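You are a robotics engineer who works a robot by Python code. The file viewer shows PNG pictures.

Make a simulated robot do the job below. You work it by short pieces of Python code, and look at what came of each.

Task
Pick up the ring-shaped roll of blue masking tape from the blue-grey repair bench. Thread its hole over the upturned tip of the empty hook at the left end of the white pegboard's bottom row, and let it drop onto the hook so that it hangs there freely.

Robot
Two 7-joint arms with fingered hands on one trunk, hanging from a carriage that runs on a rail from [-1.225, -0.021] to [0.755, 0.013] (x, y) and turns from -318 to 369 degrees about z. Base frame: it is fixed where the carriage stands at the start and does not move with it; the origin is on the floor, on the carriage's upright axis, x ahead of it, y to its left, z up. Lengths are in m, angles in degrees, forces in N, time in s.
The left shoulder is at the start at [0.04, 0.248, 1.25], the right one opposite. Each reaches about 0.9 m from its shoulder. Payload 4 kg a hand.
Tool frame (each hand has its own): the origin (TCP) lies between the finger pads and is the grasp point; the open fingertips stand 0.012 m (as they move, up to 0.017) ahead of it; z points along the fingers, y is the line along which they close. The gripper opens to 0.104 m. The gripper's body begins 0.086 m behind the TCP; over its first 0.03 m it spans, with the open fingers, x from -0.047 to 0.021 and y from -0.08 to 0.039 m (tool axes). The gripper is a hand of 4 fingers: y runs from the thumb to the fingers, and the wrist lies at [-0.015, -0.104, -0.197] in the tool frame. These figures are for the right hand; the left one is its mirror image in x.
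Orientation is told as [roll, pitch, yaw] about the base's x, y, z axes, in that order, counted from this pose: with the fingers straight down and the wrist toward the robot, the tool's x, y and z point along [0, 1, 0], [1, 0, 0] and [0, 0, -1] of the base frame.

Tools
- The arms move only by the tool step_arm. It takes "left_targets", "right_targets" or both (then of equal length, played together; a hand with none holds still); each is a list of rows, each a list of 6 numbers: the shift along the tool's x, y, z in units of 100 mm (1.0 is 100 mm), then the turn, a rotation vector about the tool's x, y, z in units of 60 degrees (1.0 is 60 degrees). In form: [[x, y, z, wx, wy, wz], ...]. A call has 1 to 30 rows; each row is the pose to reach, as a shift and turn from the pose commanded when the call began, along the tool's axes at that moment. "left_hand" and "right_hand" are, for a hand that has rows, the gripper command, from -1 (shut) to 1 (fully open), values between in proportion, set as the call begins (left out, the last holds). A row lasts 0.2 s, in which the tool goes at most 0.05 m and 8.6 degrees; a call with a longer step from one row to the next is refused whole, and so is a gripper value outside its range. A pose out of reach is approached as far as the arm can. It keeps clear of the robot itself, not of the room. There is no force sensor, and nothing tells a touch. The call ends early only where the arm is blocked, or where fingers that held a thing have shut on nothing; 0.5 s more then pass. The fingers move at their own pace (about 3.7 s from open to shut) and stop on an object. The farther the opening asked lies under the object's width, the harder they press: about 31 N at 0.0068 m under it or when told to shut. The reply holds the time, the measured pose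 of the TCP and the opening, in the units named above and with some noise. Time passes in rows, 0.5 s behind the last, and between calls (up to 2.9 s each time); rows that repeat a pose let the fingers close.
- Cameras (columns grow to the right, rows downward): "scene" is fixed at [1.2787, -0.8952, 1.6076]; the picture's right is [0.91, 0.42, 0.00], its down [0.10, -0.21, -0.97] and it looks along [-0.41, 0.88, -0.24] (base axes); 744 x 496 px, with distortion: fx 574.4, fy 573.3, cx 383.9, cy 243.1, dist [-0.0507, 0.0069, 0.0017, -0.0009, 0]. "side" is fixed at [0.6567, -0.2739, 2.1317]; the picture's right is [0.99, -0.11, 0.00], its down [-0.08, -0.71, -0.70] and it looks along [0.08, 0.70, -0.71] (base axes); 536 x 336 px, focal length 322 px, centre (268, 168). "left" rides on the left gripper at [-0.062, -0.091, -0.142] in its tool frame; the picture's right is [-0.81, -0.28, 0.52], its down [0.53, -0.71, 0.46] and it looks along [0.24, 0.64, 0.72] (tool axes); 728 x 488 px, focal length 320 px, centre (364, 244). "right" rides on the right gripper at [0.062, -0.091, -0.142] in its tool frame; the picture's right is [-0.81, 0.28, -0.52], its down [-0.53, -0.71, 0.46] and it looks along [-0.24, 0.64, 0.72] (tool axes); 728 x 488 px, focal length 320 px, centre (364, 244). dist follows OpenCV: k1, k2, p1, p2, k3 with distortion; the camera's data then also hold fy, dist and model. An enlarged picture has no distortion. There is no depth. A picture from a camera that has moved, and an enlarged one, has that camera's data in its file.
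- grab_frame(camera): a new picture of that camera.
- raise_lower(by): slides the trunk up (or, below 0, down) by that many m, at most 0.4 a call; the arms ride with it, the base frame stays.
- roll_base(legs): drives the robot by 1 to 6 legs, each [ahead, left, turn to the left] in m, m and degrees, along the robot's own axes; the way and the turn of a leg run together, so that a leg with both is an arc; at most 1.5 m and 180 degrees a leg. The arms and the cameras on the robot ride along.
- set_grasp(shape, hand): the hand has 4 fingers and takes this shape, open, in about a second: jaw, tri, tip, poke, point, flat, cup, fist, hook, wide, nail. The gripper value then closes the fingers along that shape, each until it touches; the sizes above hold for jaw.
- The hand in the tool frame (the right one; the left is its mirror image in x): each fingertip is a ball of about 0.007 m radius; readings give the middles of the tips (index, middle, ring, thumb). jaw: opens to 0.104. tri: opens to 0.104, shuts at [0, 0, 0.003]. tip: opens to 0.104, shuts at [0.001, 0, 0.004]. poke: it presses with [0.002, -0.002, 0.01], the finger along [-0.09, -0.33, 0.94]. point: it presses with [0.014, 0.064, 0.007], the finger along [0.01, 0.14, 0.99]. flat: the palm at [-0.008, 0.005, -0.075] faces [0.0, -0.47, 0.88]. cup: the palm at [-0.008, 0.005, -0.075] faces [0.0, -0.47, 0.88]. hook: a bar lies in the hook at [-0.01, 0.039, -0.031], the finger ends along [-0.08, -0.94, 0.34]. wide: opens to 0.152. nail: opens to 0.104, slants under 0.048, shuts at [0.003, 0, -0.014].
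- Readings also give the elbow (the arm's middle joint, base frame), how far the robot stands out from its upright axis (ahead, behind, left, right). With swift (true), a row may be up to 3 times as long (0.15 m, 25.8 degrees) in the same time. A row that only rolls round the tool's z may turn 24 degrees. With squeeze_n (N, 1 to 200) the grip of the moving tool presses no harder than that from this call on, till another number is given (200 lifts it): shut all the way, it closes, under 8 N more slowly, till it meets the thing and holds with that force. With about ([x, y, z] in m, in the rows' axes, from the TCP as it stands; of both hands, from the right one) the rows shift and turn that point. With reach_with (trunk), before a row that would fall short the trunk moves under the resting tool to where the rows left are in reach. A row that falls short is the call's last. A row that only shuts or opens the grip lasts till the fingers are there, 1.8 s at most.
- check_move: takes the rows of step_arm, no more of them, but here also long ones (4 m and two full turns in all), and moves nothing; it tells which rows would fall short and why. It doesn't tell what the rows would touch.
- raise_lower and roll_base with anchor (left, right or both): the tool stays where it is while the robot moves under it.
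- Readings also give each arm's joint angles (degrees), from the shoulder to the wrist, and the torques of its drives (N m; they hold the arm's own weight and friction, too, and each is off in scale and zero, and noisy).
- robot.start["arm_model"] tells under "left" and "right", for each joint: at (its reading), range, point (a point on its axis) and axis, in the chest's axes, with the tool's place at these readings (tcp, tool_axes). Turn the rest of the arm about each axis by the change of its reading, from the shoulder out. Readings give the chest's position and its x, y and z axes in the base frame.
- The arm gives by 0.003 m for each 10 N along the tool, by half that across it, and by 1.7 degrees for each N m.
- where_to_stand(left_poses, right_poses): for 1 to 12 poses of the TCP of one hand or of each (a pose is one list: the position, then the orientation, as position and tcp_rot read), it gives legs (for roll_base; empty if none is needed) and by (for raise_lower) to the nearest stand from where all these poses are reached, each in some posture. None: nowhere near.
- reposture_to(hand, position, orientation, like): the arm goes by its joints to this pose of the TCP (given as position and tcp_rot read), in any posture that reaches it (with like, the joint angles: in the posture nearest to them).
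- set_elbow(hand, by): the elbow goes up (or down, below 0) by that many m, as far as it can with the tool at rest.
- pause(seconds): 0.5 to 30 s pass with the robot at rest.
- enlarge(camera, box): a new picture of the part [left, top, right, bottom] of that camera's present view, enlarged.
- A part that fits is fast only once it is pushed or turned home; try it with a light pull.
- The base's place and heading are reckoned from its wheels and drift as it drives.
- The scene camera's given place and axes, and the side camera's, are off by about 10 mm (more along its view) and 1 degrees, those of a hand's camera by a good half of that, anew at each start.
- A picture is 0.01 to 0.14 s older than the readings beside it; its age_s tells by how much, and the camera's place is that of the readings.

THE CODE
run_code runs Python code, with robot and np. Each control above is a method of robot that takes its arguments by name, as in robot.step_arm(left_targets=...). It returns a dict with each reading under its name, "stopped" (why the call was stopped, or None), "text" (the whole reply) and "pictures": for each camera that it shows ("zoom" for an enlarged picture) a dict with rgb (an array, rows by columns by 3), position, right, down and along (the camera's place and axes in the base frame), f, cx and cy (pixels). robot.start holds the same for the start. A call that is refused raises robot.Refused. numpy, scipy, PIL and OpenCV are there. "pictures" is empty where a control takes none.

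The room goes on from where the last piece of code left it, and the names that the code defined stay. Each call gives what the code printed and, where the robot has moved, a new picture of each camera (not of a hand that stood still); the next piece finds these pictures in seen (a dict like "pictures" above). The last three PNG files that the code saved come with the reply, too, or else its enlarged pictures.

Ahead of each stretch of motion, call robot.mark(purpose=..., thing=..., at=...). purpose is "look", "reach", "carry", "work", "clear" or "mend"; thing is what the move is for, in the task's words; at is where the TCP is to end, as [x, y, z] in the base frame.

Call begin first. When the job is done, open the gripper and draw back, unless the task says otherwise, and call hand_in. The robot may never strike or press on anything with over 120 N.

Request:
begin()

```text
The code runs in /workdir/runs/start0.
time: 0.0
left_position: [0.4827, 0.3573, 1.08]
left_tcp_rot: [0.0, 0.0, 0.0]
left_grip_width: 0.1037
left_shape: jaw
left_fingertips: [[-0.0064, 0.0575, 0.0034], [0.0106, 0.0594, 0.0042], [0.0284, 0.0604, 0.0], [0.0006, -0.0595, 0.0012]]
left_joint angles: [17.0, 70.7, -4.7, 126.4, 59.9, -81.4, 36.0]
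left_joint torques: [9.57, 9.83, 8.74, 1.98, -0.46, 0.56, -0.18]
left_elbow: [0.1014, 0.551, 1.154]
right_position: [0.6264, -0.1091, 1.1421]
right_tcp_rot: [0.0, 0.0, 0.0]
right_grip_width: 0.1036
right_shape: jaw
right_fingertips: [[0.0056, 0.0582, 0.0027], [-0.0116, 0.0588, 0.0036], [-0.0277, 0.0589, 0.0005], [-0.0001, -0.0592, 0.0019]]
right_joint angles: [76.6, 29.4, -58.8, 94.1, -132.1, 93.1, -128.8]
right_joint torques: [12.43, 1.96, 10.67, -1.69, -0.28, -0.57, 0.08]
right_elbow: [0.3317, -0.3858, 1.1976]
trunk travel left (down, up): [-0.372, 0.391]
robot x, y, heading: [-0.002, -0.0018, -0.3]
stands out: [0.703, 0.094, 0.634, 0.465]
chest position: [0.0003, 0.0001, 1.25]
chest axes: [[1.0, 0.0, 0.0], [0.0, 1.0, 0.0], [0.0, 0.0, 1.0]]
at 0 s; pictures: scene, right, left, side
```

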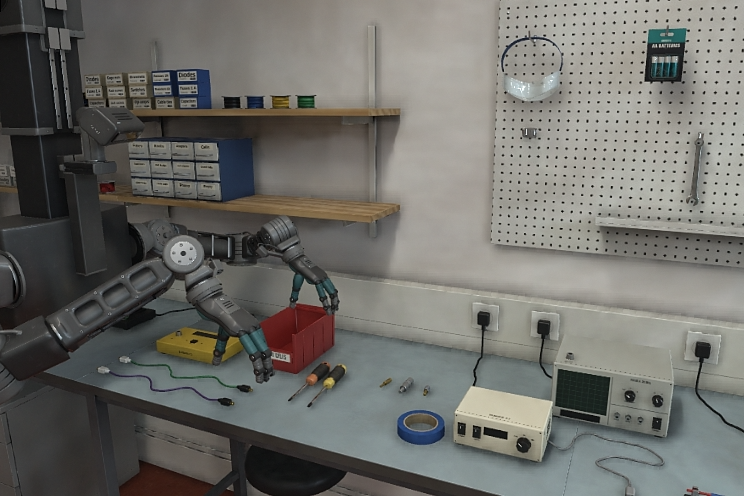

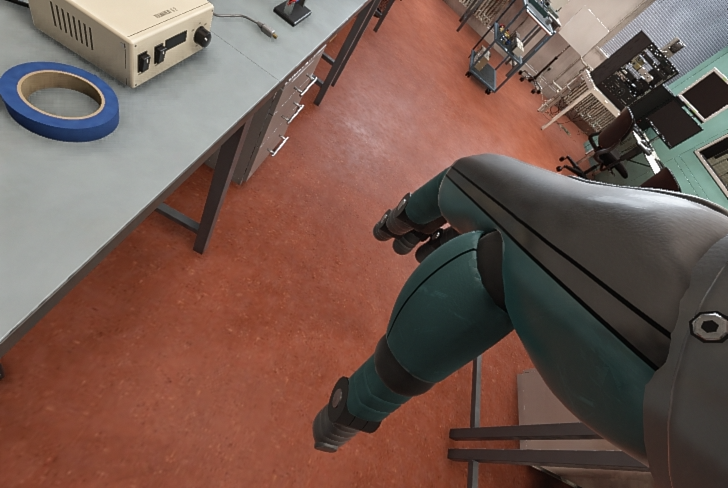

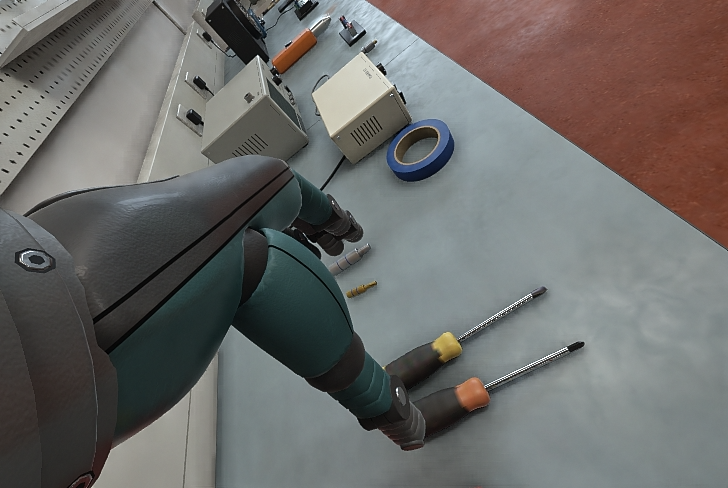

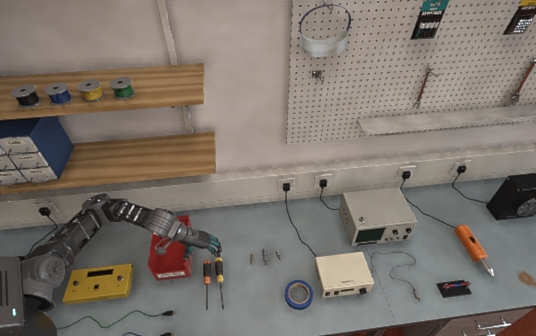

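```python
import numpy as np, json
from PIL import Image
S=robot.start
print(S.keys())
for k,p in S['pictures'].items():
    print(k,{a:(np.round(b,4).tolist() if not isinstance(b,str) else b) for a,b in p.items() if a!='rgb'})
print(json.dumps(S['arm_model']))
Z={}
def enl(name,cam,box):
    r=robot.enlarge(camera=cam,box=box)
    p=r['pictures']['zoom']; Z[name]=p
    Image.fromarray(p['rgb']).save(name+'.png')
    print(name,p['rgb'].shape,{a:(np.round(b,4).tolist() if not isinstance(b,str) else b) for a,b in p.items() if a!='rgb'})
enl('sc_hook','scene',[490,105,570,160])
enl('si_hook','side',[292,58,342,92])
enl('sc_tape','scene',[375,395,470,460])
```

```text
dict_keys(['stopped', 'text', 'time', 'left_position', 'left_tcp_rot', 'left_grip_width', 'left_shape', 'left_fingertips', 'left_joint angles', 'left_joint torques', 'left_elbow', 'right_position', 'right_tcp_rot', 'right_grip_width', 'right_shape', 'right_fingertips', 'right_joint angles', 'right_joint torques', 'right_elbow', 'trunk travel left (down, up)', 'robot x, y, heading', 'stands out', 'chest position', 'chest axes', 'pictures', 'arm_model'])
scene {'position': [1.2787, -0.8952, 1.6076], 'right': [0.9084, 0.418, 0.0], 'down': [0.0988, -0.2148, -0.9716], 'along': [-0.4062, 0.8827, -0.2365], 'f': 574.4, 'cx': 383.9, 'cy': 243.1, 'fy': 573.3, 'dist': [-0.0507, 0.0069, 0.0017, -0.0009, 0.0], 'model': 'radial', 'age_s': 0.065}
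right {'position': [0.5361, -0.0474, 1.2859], 'right': [0.2748, -0.811, 0.5165], 'down': [-0.7132, -0.5322, -0.4562], 'along': [0.6449, -0.243, -0.7246], 'f': 319.9, 'cx': 364.0, 'cy': 244.0, 'age_s': 0.083}
left {'position': [0.3908, 0.2945, 1.2232], 'right': [-0.275, -0.8097, -0.5185], 'down': [-0.7132, 0.5334, -0.4547], 'along': [0.6447, 0.2447, -0.7242], 'f': 319.9, 'cx': 364.0, 'cy': 244.0, 'age_s': 0.067}
side {'position': [0.6567, -0.2739, 2.1317], 'right': [0.9943, -0.107, 0.0], 'down': [-0.076, -0.7068, -0.7033], 'along': [0.0752, 0.6993, -0.7108], 'f': 321.5, 'cx': 268.0, 'cy': 168.0, 'age_s': 0.069}
{"left": {"at": [16.95, 70.73, -4.68, 126.38, 59.94, -81.42, 36.02], "range": [[-66.0, 170.0], [-23.0, 147.0], [-147.0, 147.0], [2.0, 144.0], [-164.0, 164.0], [-115.0, 115.0], [-172.0, 172.0]], "point": [[0.04, 0.1765, 0.0], [0.04, 0.2483, 0.0], [0.0494, 0.3402, -0.0307], [0.1012, 0.5537, -0.0957], [0.2034, 0.5112, -0.0589], [0.3775, 0.3722, 0.0276], [0.4106, 0.3722, -0.0163]], "axis": [[0.0, -1.0, 0.0], [0.9566, 0.0, 0.2916], [-0.0962, -0.944, 0.3156], [0.1963, -0.3289, -0.9237], [-0.7285, 0.5816, -0.3619], [-0.4697, -0.8087, -0.3541], [-0.6018, -0.0002, 0.7986]], "slides": [false, false, false, false, false, false, false], "tcp": [0.4819, 0.3572, -0.1696], "tool_axes": [[0.0001, 1.0, 0.0003], [1.0, -0.0001, 0.0], [0.0, 0.0003, -1.0]]}, "right": {"at": [76.59, 29.42, -58.76, 94.11, -132.05, 93.15, -128.81], "range": [[-66.0, 170.0], [-23.0, 147.0], [-147.0, 147.0], [2.0, 144.0], [-164.0, 164.0], [-115.0, 115.0], [-172.0, 172.0]], "point": [[0.04, -0.1765, 0.0], [0.04, -0.2483, 0.0], [0.1225, -0.2961, -0.0196], [0.3312, -0.3847, -0.053], [0.4108, -0.3106, -0.011], [0.5224, -0.1247, 0.0895], [0.5555, -0.1246, 0.0456]], "axis": [[0.0, -1.0, 0.0], [-0.232, 0.0, -0.9727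], [0.8473, -0.4912, -0.2021], [-0.0494, -0.4518, 0.8908], [0.4667, 0.7781, 0.4205], [-0.6226, 0.6267, -0.4686], [0.6016, 0.0003, -0.7988]], "slides": [false, false, false, false, false, false, false], "tcp": [0.6268, -0.1096, -0.1078], "tool_axes": [[-0.0002, 1.0, 0.0002], [1.0, 0.0002, -0.0003], [-0.0003, 0.0002, -1.0]]}}
sc_hook (500, 744, 3) {'position': [1.2787, -0.8952, 1.6076], 'right': [0.9084, 0.418, 0.0], 'down': [0.0988, -0.2148, -0.9716], 'along': [-0.4062, 0.8827, -0.2365], 'f': 5107.8, 'cx': -937.9, 'cy': 1243.8, 'age_s': 0.065}
si_hook (336, 536, 3) {'position': [0.6567, -0.2739, 2.1317], 'right': [0.9943, -0.107, 0.0], 'down': [-0.076, -0.7068, -0.7033], 'along': [0.0752, 0.6993, -0.7108], 'f': 3177.4, 'cx': -216.2, 'cy': 1087.1, 'age_s': 0.069}
sc_tape (500, 744, 3) {'position': [1.2787, -0.8952, 1.6076], 'right': [0.9084, 0.418, 0.0], 'down': [0.0988, -0.2148, -0.9716], 'along': [-0.4062, 0.8827, -0.2365], 'f': 4338.7, 'cx': 77.3, 'cy': -1151.9, 'age_s': 0.065}
at 0 s; pictures: sc_hook.png, si_hook.png, sc_tape.png
```

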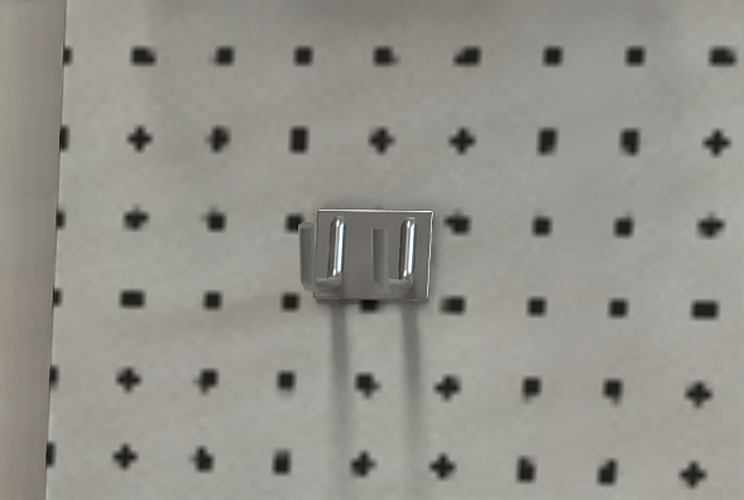

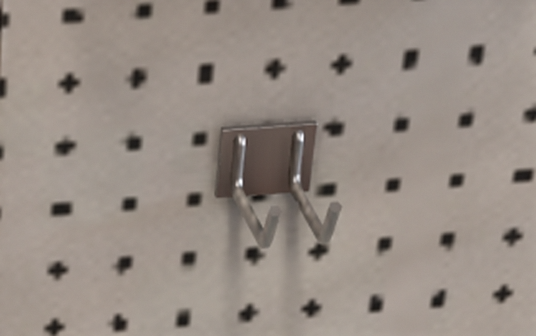

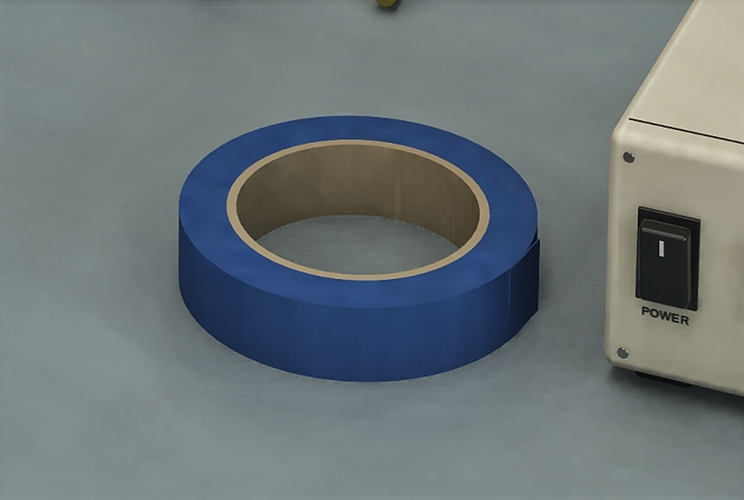

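```python
enl('si_tape','side',[272,276,328,312])
enl('l_tape','left',[360,105,485,190])
enl('r_tape','right',[0,50,150,150])
```

```text
si_tape (336, 536, 3) {'position': [0.6567, -0.2739, 2.1317], 'right': [0.9943, -0.107, 0.0], 'down': [-0.076, -0.7068, -0.7033], 'along': [0.0752, 0.6993, -0.7108], 'f': 3000.8, 'cx': -30.7, 'cy': -1008.0, 'age_s': 0.069}
l_tape (488, 728, 3) {'position': [0.3908, 0.2945, 1.2232], 'right': [-0.275, -0.8097, -0.5185], 'down': [-0.7132, 0.5334, -0.4547], 'along': [0.6447, 0.2447, -0.7242], 'f': 1836.5, 'cx': 28.1, 'cy': 798.0, 'age_s': 0.067}
r_tape (488, 728, 3) {'position': [0.5361, -0.0474, 1.2859], 'right': [0.2748, -0.811, 0.5165], 'down': [-0.7132, -0.5322, -0.4562], 'along': [0.6449, -0.243, -0.7246], 'f': 1552.5, 'cx': 1766.6, 'cy': 942.9, 'age_s': 0.083}
at 0 s; pictures: si_tape.png, l_tape.png, r_tape.png
```

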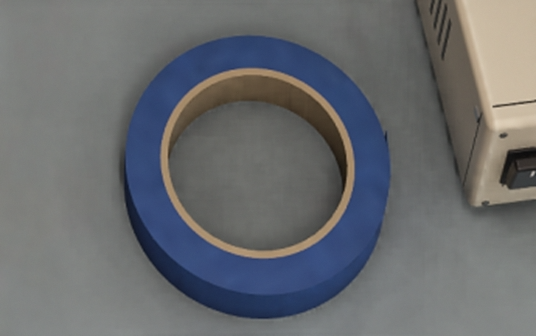

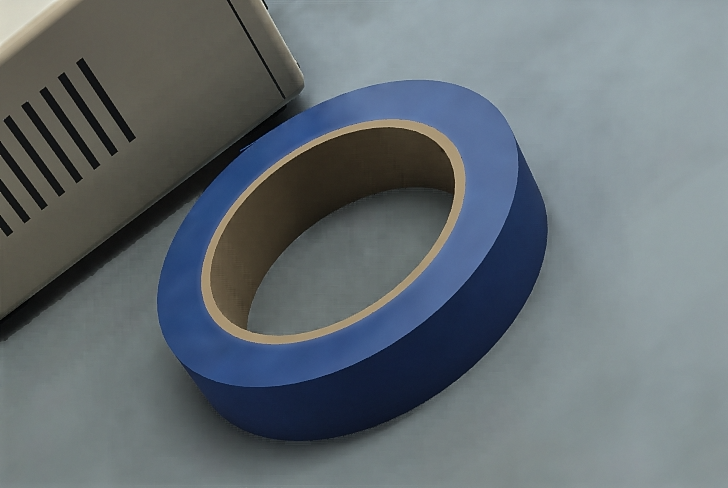

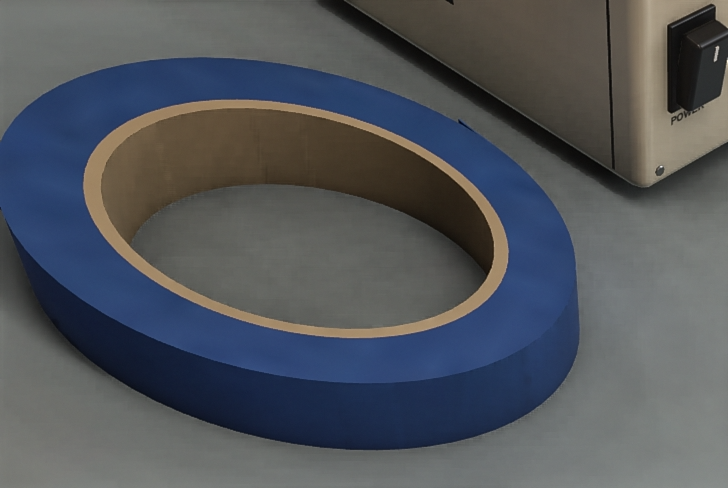

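```python
enl('sc_board','scene',[440,0,744,280])
enl('si_board','side',[270,0,536,166])
enl('si_board2','side',[270,0,400,100])
```

```text
sc_board (500, 744, 3) {'position': [1.2787, -0.8952, 1.6076], 'right': [0.9084, 0.418, 0.0], 'down': [0.0988, -0.2148, -0.9716], 'along': [-0.4062, 0.8827, -0.2365], 'f': 992.9, 'cx': 60.2, 'cy': 435.6, 'age_s': 0.065}
si_board (336, 536, 3) {'position': [0.6567, -0.2739, 2.1317], 'right': [0.9943, -0.107, 0.0], 'down': [-0.076, -0.7068, -0.7033], 'along': [0.0752, 0.6993, -0.7108], 'f': 647.9, 'cx': -4.0, 'cy': 338.5, 'age_s': 0.069}
si_board2 (336, 536, 3) {'position': [0.6567, -0.2739, 2.1317], 'right': [0.9943, -0.107, 0.0], 'down': [-0.076, -0.7068, -0.7033], 'along': [0.0752, 0.6993, -0.7108], 'f': 1080.3, 'cx': 42.9, 'cy': 564.5, 'age_s': 0.069}
at 0 s; pictures: sc_board.png, si_board.png, si_board2.png
```

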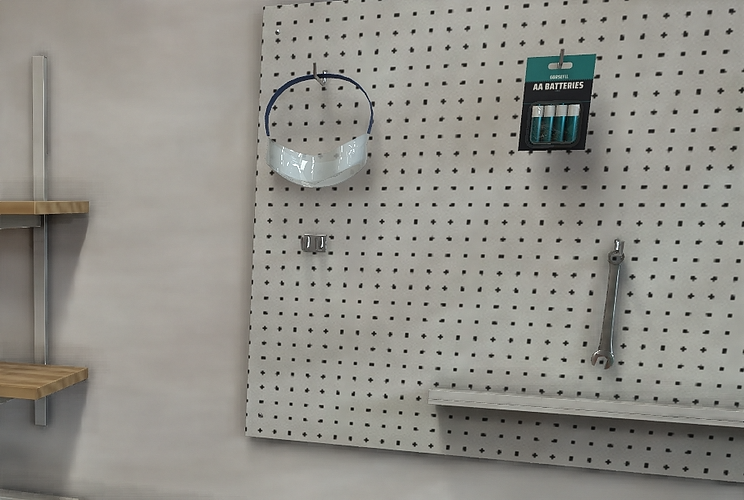

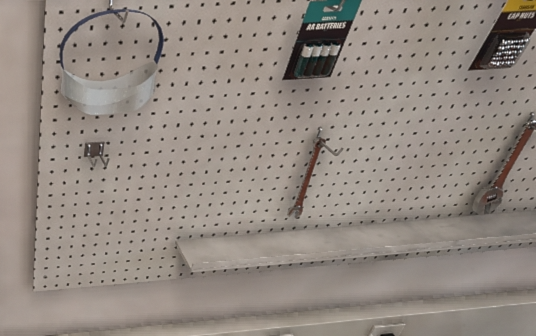

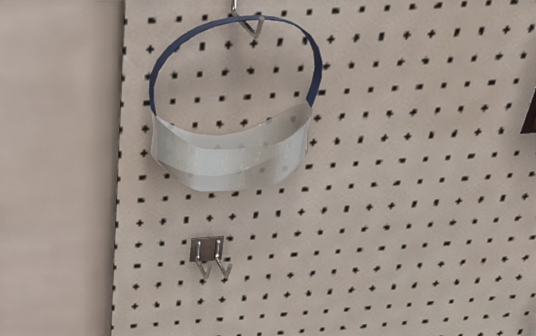

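```python
import cv2
from scipy.spatial.transform import Rotation as Rot
from scipy.optimize import least_squares
def camR(p): return np.array([p['right'],p['down'],p['along']],float).T
def ray(p,u,v):
    if 'dist' in p and p['dist'] is not None:
        K=np.array([[p['f'],0,p['cx']],[0,p['fy'],p['cy']],[0,0,1.]])
        x,y=cv2.undistortPoints(np.array([[[u,v]]],float),K,np.array(p['dist'],float))[0,0]
    else: x,y=(u-p['cx'])/p['f'],(v-p['cy'])/p['f']
    d=camR(p)@np.array([x,y,1.]); return np.array(p['position'],float),d/np.linalg.norm(d)
def tri(obs):
    A=np.zeros((3,3));b=np.zeros(3);rs=[]
    for p,u,v in obs:
        o,d=ray(p,u,v);M=np.eye(3)-np.outer(d,d);A+=M;b+=M@o;rs.append((o,M))
    X=np.linalg.solve(A,b)
    return X,[round(float(np.linalg.norm(M@(X-o))),4) for o,M in rs]
def proj(p,X):
    c=(np.atleast_2d(X)-np.array(p['position']))@camR(p)
    x=c[:,0]/c[:,2];y=c[:,1]/c[:,2]
    if 'dist' in p and p['dist'] is not None:
        k1,k2,p1,p2,k3=p['dist'];r2=x*x+y*y;s=1+k1*r2+k2*r2*r2
        x,y=x*s+2*p1*x*y+p2*(r2+2*x*x),y*s+p1*(r2+2*y*y)+2*p2*x*y
    return np.c_[p['f']*x+p['cx'],p.get('fy',p['f'])*y+p['cy']]
np.set_printoptions(precision=4,suppress=True,linewidth=150)
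H={'plTL':((317,209),(222,126)),'plTR':((433,211),(316,121)),'plBL':((314,298),(216,197)),'plBR':((429,301),(309,191)),
'tipL':((307,224),(275,208)),'tipR':((380,229),(336,204)),'bendL':((306,287),(265,243)),'bendR':((379,289),(325,238)),'rootL':((336,281),(238,190)),'rootR':((407,283),(297,186))}
for k,(a,b) in H.items(): print(k,*tri([(Z['sc_hook'],*a),(Z['si_hook'],*b)]))
print('tape',*tri([(Z['sc_tape'],358,209),(Z['si_tape'],258,163),(Z['l_tape'],333,231),(Z['r_tape'],296,217)]))
print('tape LR',*tri([(Z['l_tape'],333,231),(Z['r_tape'],296,217)]))
print('tape fixed',*tri([(Z['sc_tape'],358,209),(Z['si_tape'],258,163)]))
enl('sc_lhand','scene',[260,235,360,325])
enl('sc_rhand','scene',[180,300,300,390])
enl('si_lhand','side',[160,218,235,268])
```

```text
plTL [0.9409 0.8    1.5395] [0.0042, 0.0042]
plTR [0.9774 0.8009 1.5392] [0.0045, 0.0045]
plBL [0.9415 0.7986 1.511 ] [0.0047, 0.0047]
plBR [0.9779 0.7996 1.5108] [0.0047, 0.0047]
tipL [0.9492 0.7435 1.537 ] [0.0043, 0.0043]
tipR [0.9719 0.7449 1.536 ] [0.0038, 0.0038]
bendL [0.9489 0.7514 1.5176] [0.0037, 0.0037]
bendR [0.9715 0.7524 1.5175] [0.0035, 0.0035]
rootL [0.9488 0.7939 1.5165] [0.0051, 0.0051]
rootR [0.9715 0.7941 1.5165] [0.0049, 0.0049]
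tape [0.8386 0.2676 0.8609] [0.0032, 0.0079, 0.004, 0.0112]
tape LR [0.8269 0.2676 0.8728] [0.0051, 0.0051]
tape fixed [0.8413 0.2603 0.8629] [0.0033, 0.0033]
sc_lhand (500, 744, 3) {'position': [1.2787, -0.8952, 1.6076], 'right': [0.9084, 0.418, 0.0], 'down': [0.0988, -0.2148, -0.9716], 'along': [-0.4062, 0.8827, -0.2365], 'f': 3180.3, 'cx': 781.8, 'cy': 45.2, 'age_s': 0.065}
sc_rhand (500, 744, 3) {'position': [1.2787, -0.8952, 1.6076], 'right': [0.9084, 0.418, 0.0], 'down': [0.0988, -0.2148, -0.9716], 'along': [-0.4062, 0.8827, -0.2365], 'f': 3150.6, 'cx': 1165.5, 'cy': -312.9, 'age_s': 0.065}
si_lhand (336, 536, 3) {'position': [0.6567, -0.2739, 2.1317], 'right': [0.9943, -0.107, 0.0], 'down': [-0.076, -0.7068, -0.7033], 'along': [0.0752, 0.6993, -0.7108], 'f': 2160.6, 'cx': 741.8, 'cy': -336.0, 'age_s': 0.069}
at 0 s; pictures: sc_lhand.png, sc_rhand.png, si_lhand.png
```

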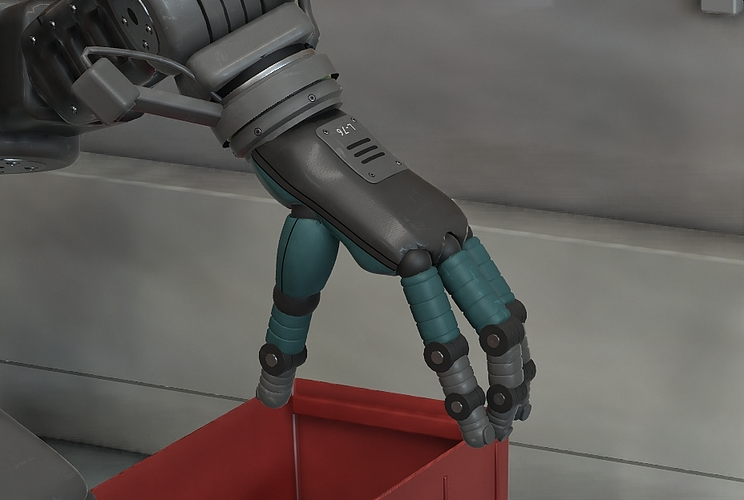

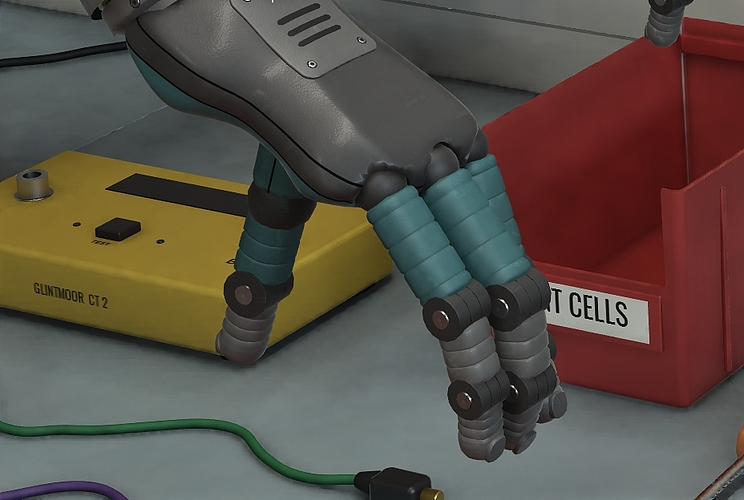

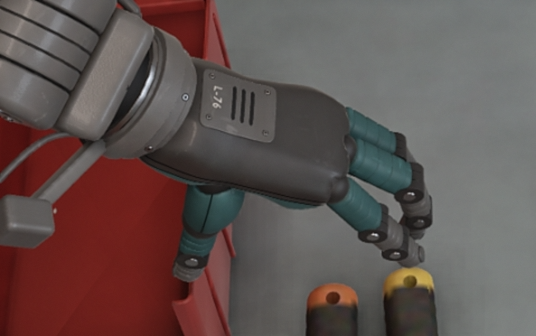

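```python
enl('sc_shelf','scene',[220,85,440,250])
enl('si_shelf','side',[60,55,260,200])
enl('sc_psu','scene',[440,370,570,470])
```

```text
sc_shelf (500, 744, 3) {'position': [1.2787, -0.8952, 1.6076], 'right': [0.9084, 0.418, 0.0], 'down': [0.0988, -0.2148, -0.9716], 'along': [-0.4062, 0.8827, -0.2365], 'f': 1722.6, 'cx': 535.0, 'cy': 479.5, 'age_s': 0.065}
si_shelf (336, 536, 3) {'position': [0.6567, -0.2739, 2.1317], 'right': [0.9943, -0.107, 0.0], 'down': [-0.076, -0.7068, -0.7033], 'along': [0.0752, 0.6993, -0.7108], 'f': 745.0, 'cx': 518.3, 'cy': 261.8, 'age_s': 0.069}
sc_psu (500, 744, 3) {'position': [1.2787, -0.8952, 1.6076], 'right': [0.9084, 0.418, 0.0], 'down': [0.0988, -0.2148, -0.9716], 'along': [-0.4062, 0.8827, -0.2365], 'f': 2804.6, 'cx': -225.8, 'cy': -622.3, 'age_s': 0.065}
at 0 s; pictures: sc_shelf.png, si_shelf.png, sc_psu.png
```

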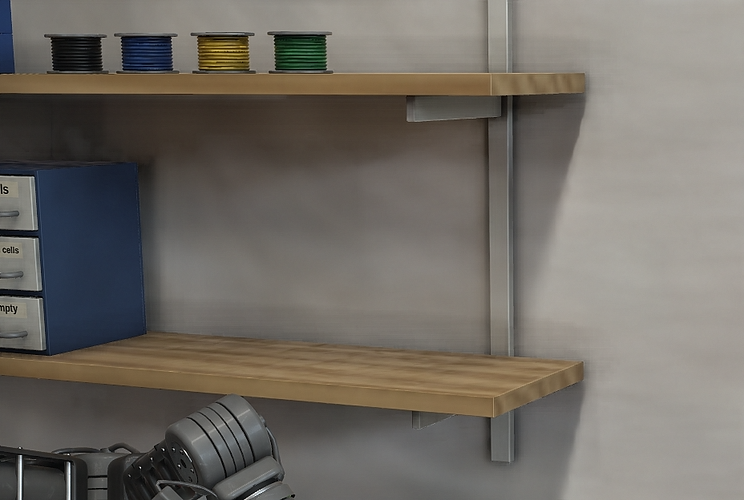

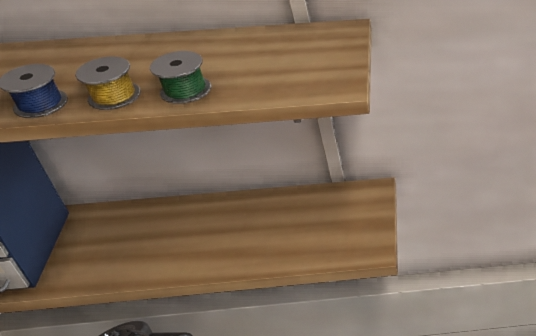

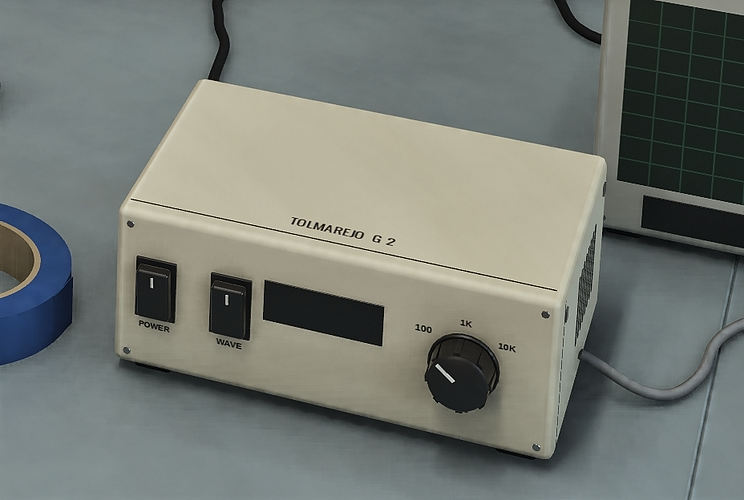

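```python
enl('si_psu','side',[305,245,385,303])
enl('l_psu','left',[290,40,450,170])
enl('r_psu','right',[90,0,300,110])
```

```text
si_psu (336, 536, 3) {'position': [0.6567, -0.2739, 2.1317], 'right': [0.9943, -0.107, 0.0], 'down': [-0.076, -0.7068, -0.7033], 'along': [0.0752, 0.6993, -0.7108], 'f': 1862.6, 'cx': -178.1, 'cy': -446.1, 'age_s': 0.069}
l_psu (488, 728, 3) {'position': [0.3908, 0.2945, 1.2232], 'right': [-0.275, -0.8097, -0.5185], 'down': [-0.7132, 0.5334, -0.4547], 'along': [0.6447, 0.2447, -0.7242], 'f': 1200.8, 'cx': 341.5, 'cy': 765.8, 'age_s': 0.067}
r_psu (488, 728, 3) {'position': [0.5361, -0.0474, 1.2859], 'right': [0.2748, -0.811, 0.5165], 'down': [-0.7132, -0.5322, -0.4562], 'along': [0.6449, -0.243, -0.7246], 'f': 1108.9, 'cx': 949.9, 'cy': 845.9, 'age_s': 0.083}
at 0 s; pictures: si_psu.png, l_psu.png, r_psu.png
```

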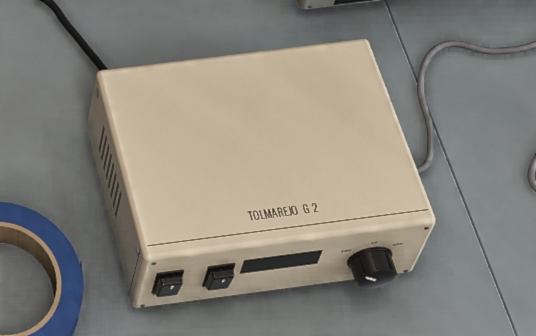

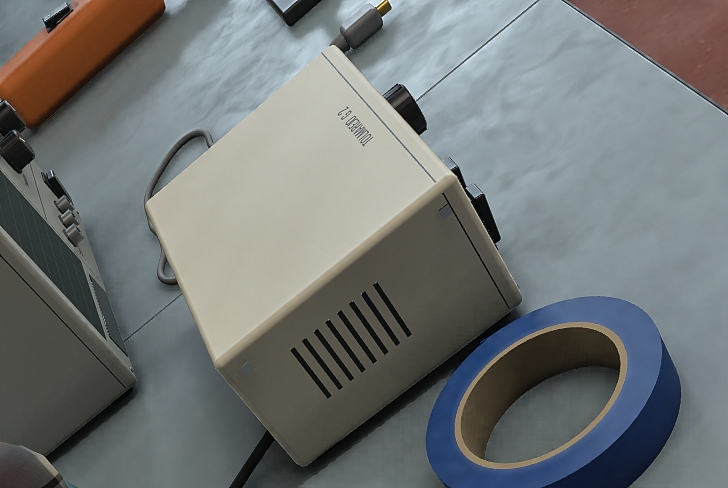

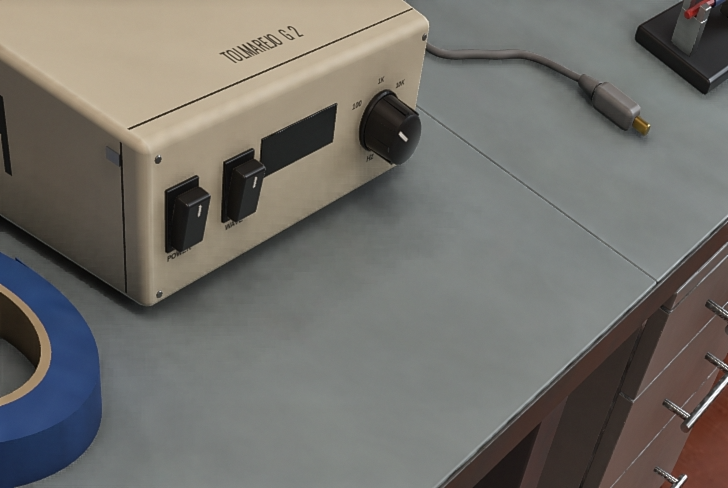

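```python
enl('sc_sd','scene',[280,330,445,440])
enl('si_sd','side',[190,240,295,315])
enl('l_sd','left',[310,230,600,440])
```

```text
sc_sd (500, 744, 3) {'position': [1.2787, -0.8952, 1.6076], 'right': [0.9084, 0.418, 0.0], 'down': [0.0988, -0.2148, -0.9716], 'along': [-0.4062, 0.8827, -0.2365], 'f': 2575.0, 'cx': 468.0, 'cy': -389.8, 'age_s': 0.065}
si_sd (336, 536, 3) {'position': [0.6567, -0.2739, 2.1317], 'right': [0.9943, -0.107, 0.0], 'down': [-0.076, -0.7068, -0.7033], 'along': [0.0752, 0.6993, -0.7108], 'f': 1440.4, 'cx': 382.2, 'cy': -322.6, 'age_s': 0.069}
l_sd (488, 728, 3) {'position': [0.3908, 0.2945, 1.2232], 'right': [-0.275, -0.8097, -0.5185], 'down': [-0.7132, 0.5334, -0.4547], 'along': [0.6447, 0.2447, -0.7242], 'f': 743.4, 'cx': 152.5, 'cy': 32.5, 'age_s': 0.067}
at 0 s; pictures: sc_sd.png, si_sd.png, l_sd.png
```

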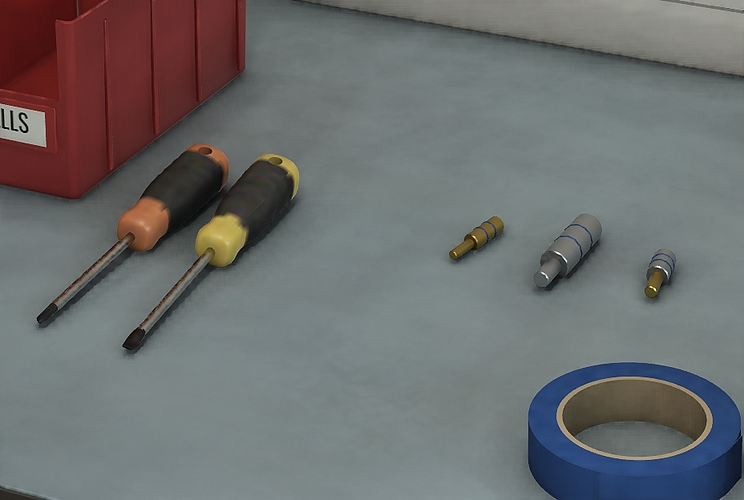

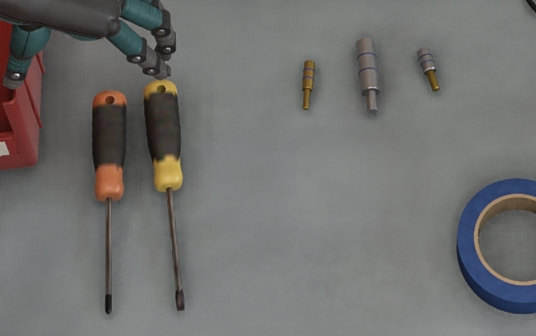

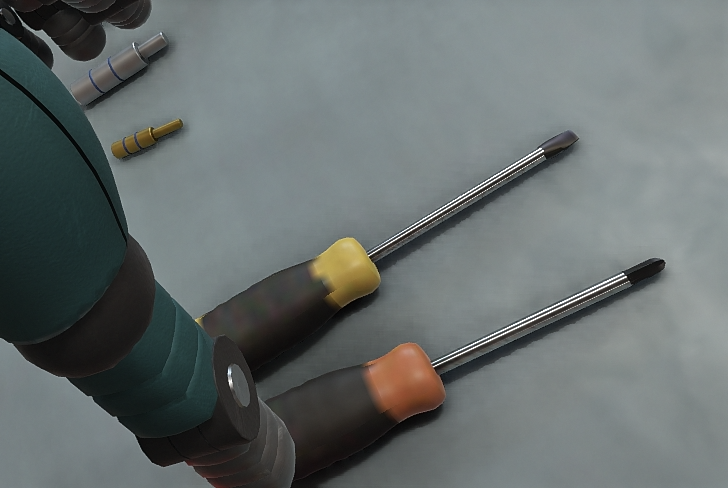

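```python
for k,p in S['pictures'].items(): Z['S_'+k]=p
def camof(n):
    if n.startswith('S_'): return n[2:]
    return {'sc':'scene','si':'side','l':'left','r':'right'}[n.split('_')[0]]
R0=np.array([[0,1,0],[1,0,0],[0,0,-1.]]).T
def toolR(rpy): return Rot.from_euler('xyz',rpy,degrees=True).as_matrix()@R0
def rpy(R): return Rot.from_matrix(R@R0.T).as_euler('xyz',degrees=True)
OBS={}
for k,(a,b) in H.items(): OBS[k]=[('sc_hook',*a),('si_hook',*b)]
OBS.update({
'scrTL':[('sc_psu',130.5,224),('si_psu',153,262),('r_psu',157.5,160)],
'scrBL':[('sc_psu',127,350),('si_psu',143,304.5),('r_psu',159,294.5)],
'scrTR':[('sc_psu',545,314.5),('si_psu',427,228),('r_psu',424,37)],
'scrBR':[('sc_psu',536,447),('si_psu',406,271)],
'lnL':[('sc_psu',131,199),('si_psu',147,245),('r_psu',129,129),('l_psu',436,182)],
'lnR':[('sc_psu',556,290.5),('si_psu',428,209.5),('r_psu',414,9),('l_psu',322,54)],
'dTL':[('sc_psu',264,280),('si_psu',242,260),('r_psu',261,139)],
'dTR':[('sc_psu',384,306),('si_psu',322,250),('r_psu',337,103)],
'dBR':[('sc_psu',383,346),('si_psu',318,263),('r_psu',333,141)],
'sdO':[('sc_sd',40,321),('si_sd',108,313),('l_sd',664,263)],
'sdY':[('sc_sd',127,348),('si_sd',181,310),('l_sd',576,135)],
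'sdOr':[('sc_sd',130,238),('si_sd',109,199),('l_sd',435,368)],
'sdYr':[('sc_sd',210,253),('si_sd',169.5,189),('l_sd',371,256)],
'brass':[('sc_sd',453,256),('si_sd',306,108.5),('l_sd',182,123)],
'steel':[('sc_sd',541,280),('si_sd',372.5,110),('l_sd',164,39)],
'shUF':[('sc_shelf',491,73),('si_shelf',369,101)],
'shUB':[('sc_shelf',585,73),('si_shelf',369,19)],
'shLF':[('sc_shelf',494,397),('si_shelf',396,265)],
'shLB':[('sc_shelf',583,361),('si_shelf',394,178)],
'boxB':[('sc_shelf',146,333),('si_shelf',69,210)],
'Lthumb':[('sc_lhand',275,392),('si_lhand',187,270)],
'Lindex':[('sc_lhand',479,432),('si_lhand',410,256)],
'Rthumb':[('sc_rhand',241,343)],
'Rring':[('sc_rhand',482,441)],
})
KNOWN={}
for nm,h,i in [('Lthumb','left',3),('Lindex','left',0),('Rthumb','right',3),('Rring','right',2)]:
    KNOWN[nm]=(np.array(S[h+'_position'])+toolR(S[h+'_tcp_rot'])@np.array(S[h+'_fingertips'][i]),0.002)
CAMS=['scene','side','left','right']
CORR={c:np.zeros(6) for c in CAMS}
def cor(p,c6):
    R=camR(p);q=dict(p);q['position']=np.array(p['position'])+R@c6[:3]
    R2=R@Rot.from_rotvec(c6[3:]).as_matrix();q['right'],q['down'],q['along']=R2.T;return q
def C(n): return cor(Z[n],CORR[camof(n)])
def bundle(extra=None):
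    names=list(OBS)
    X0=[KNOWN[n][0] if n in KNOWN else tri([(C(a),u,v) for a,u,v in OBS[n]])[0] for n in names]
    def f(x):
        cs={c:x[6*i:6*i+6] for i,c in enumerate(CAMS)};P=dict(zip(names,x[24:].reshape(-1,3)));r=[]
        cache={}
        for n in names:
            for a,u,v in OBS[n]:
                if a not in cache: cache[a]=cor(Z[a],cs[camof(a)])
                p=cache[a]
                sg=np.hypot(1.2,p['f']*(0.002 if camof(a) in('left','right') else 0.0002))
                r+=list((proj(p,P[n])[0]-[u,v])/sg)
            if n in KNOWN: r+=list((P[n]-KNOWN[n][0])/KNOWN[n][1])
        for c in CAMS:
            k=1 if c in('scene','side') else .55
            r+=list(cs[c][:3]/(k*np.array([.007,.007,.012])))+list(cs[c][3:]/(k*np.radians(.7)))
        for a,b in [('shUF','shUB'),('shLF','shLB'),('shLB','boxB'),('scrTL','scrTR'),('lnL','lnR'),('sdO','sdY')]: r.append((P[a][2]-P[b][2])/.001)
        for a,b in [('shUF','shLF'),('shUB','shLB')]: r+=list((P[a][:2]-P[b][:2])/.0015)
        if extra: r+=extra(P)
        return np.array(r)
    s=least_squares(f,np.r_[np.concatenate([CORR[c] for c in CAMS]),np.ravel(X0)],loss='soft_l1',x_scale=.01)
    for i,c in enumerate(CAMS): CORR[c]=s.x[6*i:6*i+6];print(c,CORR[c][:3],np.degrees(CORR[c][3:]))
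    print('rms',np.sqrt(np.mean(s.fun**2)),'max',np.abs(s.fun).max())
    sd=np.sqrt(np.diag(np.linalg.inv(s.jac.T@s.jac)))[24:].reshape(-1,3)
    return dict(zip(names,s.x[24:].reshape(-1,3))),dict(zip(names,sd))
P,SD=bundle()
for n in P: print(n,P[n],SD[n])
print('tape',*tri([(C('sc_tape'),358,209),(C('si_tape'),258,163),(C('l_tape'),333,231),(C('r_tape'),296,217)]))
```

```text
scene [-0.0013 -0.0042  0.0165] [ 0.1961 -0.1165  0.0991]
side [ 0.0035 -0.0027  0.0069] [ 0.4014 -0.1744  0.4475]
left [-0.0024  0.0002  0.0018] [ 0.6118 -0.5724 -0.175 ]
right [-0.001  -0.0011  0.0014] [-0.1566 -0.1078  0.0448]
rms 0.47099943583597326 max 1.5890532655203011
plTL [0.9375 0.7936 1.5484] [0.0038 0.0047 0.0039]
plTR [0.9734 0.7942 1.548 ] [0.0039 0.0047 0.0039]
plBL [0.9379 0.7926 1.5202] [0.0038 0.0047 0.0037]
plBR [0.9738 0.7933 1.5199] [0.0039 0.0047 0.0038]
tipL [0.9455 0.7379 1.5456] [0.0037 0.0043 0.0038]
tipR [0.9679 0.7391 1.5446] [0.0038 0.0044 0.0038]
bendL [0.9451 0.746  1.5264] [0.0038 0.0045 0.0037]
bendR [0.9675 0.7469 1.5263] [0.0039 0.0046 0.0038]
rootL [0.9451 0.7877 1.5257] [0.0038 0.0048 0.0038]
rootR [0.9675 0.7878 1.5255] [0.0039 0.0048 0.0038]
scrTL [0.9289 0.2471 0.9266] [0.0031 0.0023 0.0022]
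scrBL [0.9293 0.2468 0.8615] [0.0032 0.0025 0.0024]
scrTR [1.1159 0.2496 0.9269] [0.0041 0.0027 0.0023]
scrBR [1.1159 0.249  0.8621] [0.0041 0.0031 0.0028]
lnL [0.9261 0.2559 0.934 ] [0.0031 0.0023 0.0021]
lnR [1.1185 0.2588 0.934 ] [0.0041 0.0028 0.0023]
dTL [0.9919 0.2479 0.9133] [0.0034 0.0025 0.0023]
dTR [1.0464 0.2484 0.9138] [0.0037 0.0026 0.0023]
dBR [1.047  0.2482 0.8941] [0.0037 0.0026 0.0024]
sdO [0.469  0.2537 0.8541] [0.0017 0.002  0.0021]
sdY [0.5318 0.2491 0.8539] [0.0017 0.002  0.0021]
sdOr [0.4682 0.3552 0.8597] [0.0018 0.0023 0.0024]
sdYr [0.5234 0.358  0.8601] [0.0018 0.0022 0.0023]
brass [0.654  0.4282 0.8529] [0.0021 0.0026 0.0025]
steel [0.7176 0.4175 0.8563] [0.0023 0.0026 0.0025]
shUF [0.5558 0.5717 1.6017] [0.0027 0.0038 0.0037]
shUB [0.5515 0.7965 1.6015] [0.0032 0.0052 0.0038]
shLF [0.5555 0.5721 1.3011] [0.0025 0.0038 0.0027]
shLB [0.5513 0.7963 1.301 ] [0.0031 0.0052 0.0028]
boxB [-0.0012  0.7707  1.301 ] [0.0054 0.0066 0.0029]
Lthumb [0.4223 0.357  1.0786] [0.0016 0.0017 0.0015]
Lindex [0.5412 0.3517 1.0778] [0.0016 0.0016 0.0015]
Rthumb [ 0.5659 -0.1107  1.1399] [0.0019 0.0021 0.0015]
Rring [ 0.6859 -0.1368  1.1408] [0.0016 0.0017 0.0016]
tape [0.8335 0.2704 0.8729] [0.0006, 0.0013, 0.001, 0.0023]
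at 0 s; pictures: none, as the robot has not moved
```

```python
def onz(p,u,v,z):
    o,d=ray(p,u,v);return o+d*(z-o[2])/d[2]
def bluemask(rgb):
    a=cv2.GaussianBlur(rgb,(3,3),0).astype(float)
    return ((a[...,2]>a[...,0]*1.45+4)&(a[...,2]>a[...,1]*1.22)).astype(np.uint8)
def ringcont(p):
    m=bluemask(p['rgb']);cs,h=cv2.findContours(m,cv2.RETR_CCOMP,cv2.CHAIN_APPROX_NONE)
    idx=np.argsort([-cv2.contourArea(c) for c in cs]);return cs[idx[0]][:,0].astype(float),cs[idx[1]][:,0].astype(float)
def rays(p,uv):
    d=np.c_[(uv[:,0]-p['cx'])/p['f'],(uv[:,1]-p['cy'])/p['f'],np.ones(len(uv))]@camR(p).T;return np.array(p['position']),d
names=['sc_tape','si_tape','l_tape','r_tape']
inn={n:ringcont(Z[n])[1][::8] for n in names}
def f(x):
    r=[]
    for n in names:
        o,d=rays(C(n),inn[n]);X=o+d*((x[2]-o[2])/d[:,2])[:,None];r+=list(np.linalg.norm(X[:,:2]-x[:2],axis=1)-x[3])
    return np.array(r)
s=least_squares(f,[.833,.27,.873,.04],loss='soft_l1',f_scale=.001);print(s.x,np.std(s.fun))
TC=s.x[:3]
def circ(c,r,n=(0,0,1),N=90):
    n=np.array(n,float);n/=np.linalg.norm(n);a=np.cross(n,[1,0,0] if abs(n[0])<.9 else [0,1,0]);a/=np.linalg.norm(a);b=np.cross(n,a);t=np.linspace(0,2*np.pi,N)
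    return np.array(c)+r*(np.outer(np.cos(t),a)+np.outer(np.sin(t),b))
def draw(im,p,X,col=(255,0,0)):
    cv2.polylines(im,[np.round(proj(p,X)*16).astype(np.int32)],False,col,1,cv2.LINE_AA,4)
p=C('sc_tape')
print('outer',np.linalg.norm(onz(p,179,210,TC[2])-onz(p,538,213,TC[2]))/2,'inner',np.linalg.norm(onz(p,237,209,TC[2])-onz(p,480,211,TC[2]))/2)
for n in names[:3]:
    p=C(n);im=p['rgb'].copy()
    for r,dz in [(.0565,0),(.038,0),(.0565,-.024),(.038,-.024)]: draw(im,p,circ(TC+[0,0,dz],r))
    Image.fromarray(im).save('o_'+n+'.png')
r=robot.check_move(left_targets=[[0,.3,0,0,0,0]]);print(r)
```

```text
[0.8341 0.2701 0.8738 0.0418] 0.00036711897555125175
outer 0.05628835633308711 inner 0.03812461853760175
{'stopped': None, 'text': 'every row is in reach\nleft fingertips at the last pose, as now bent (base frame): [[0.57, 0.351, 1.077], [0.571, 0.368, 1.076], [0.572, 0.385, 1.08], [0.453, 0.357, 1.078]]', 'every row is in reach': '', 'left fingertips at the last pose, as now bent (base frame)': [[0.57, 0.351, 1.077], [0.571, 0.368, 1.076], [0.572, 0.385, 1.08], [0.453, 0.357, 1.078]], 'pictures': {}}
at 0 s; pictures: scene, side, o_sc_tape.png, o_si_tape.png, o_l_tape.png
```

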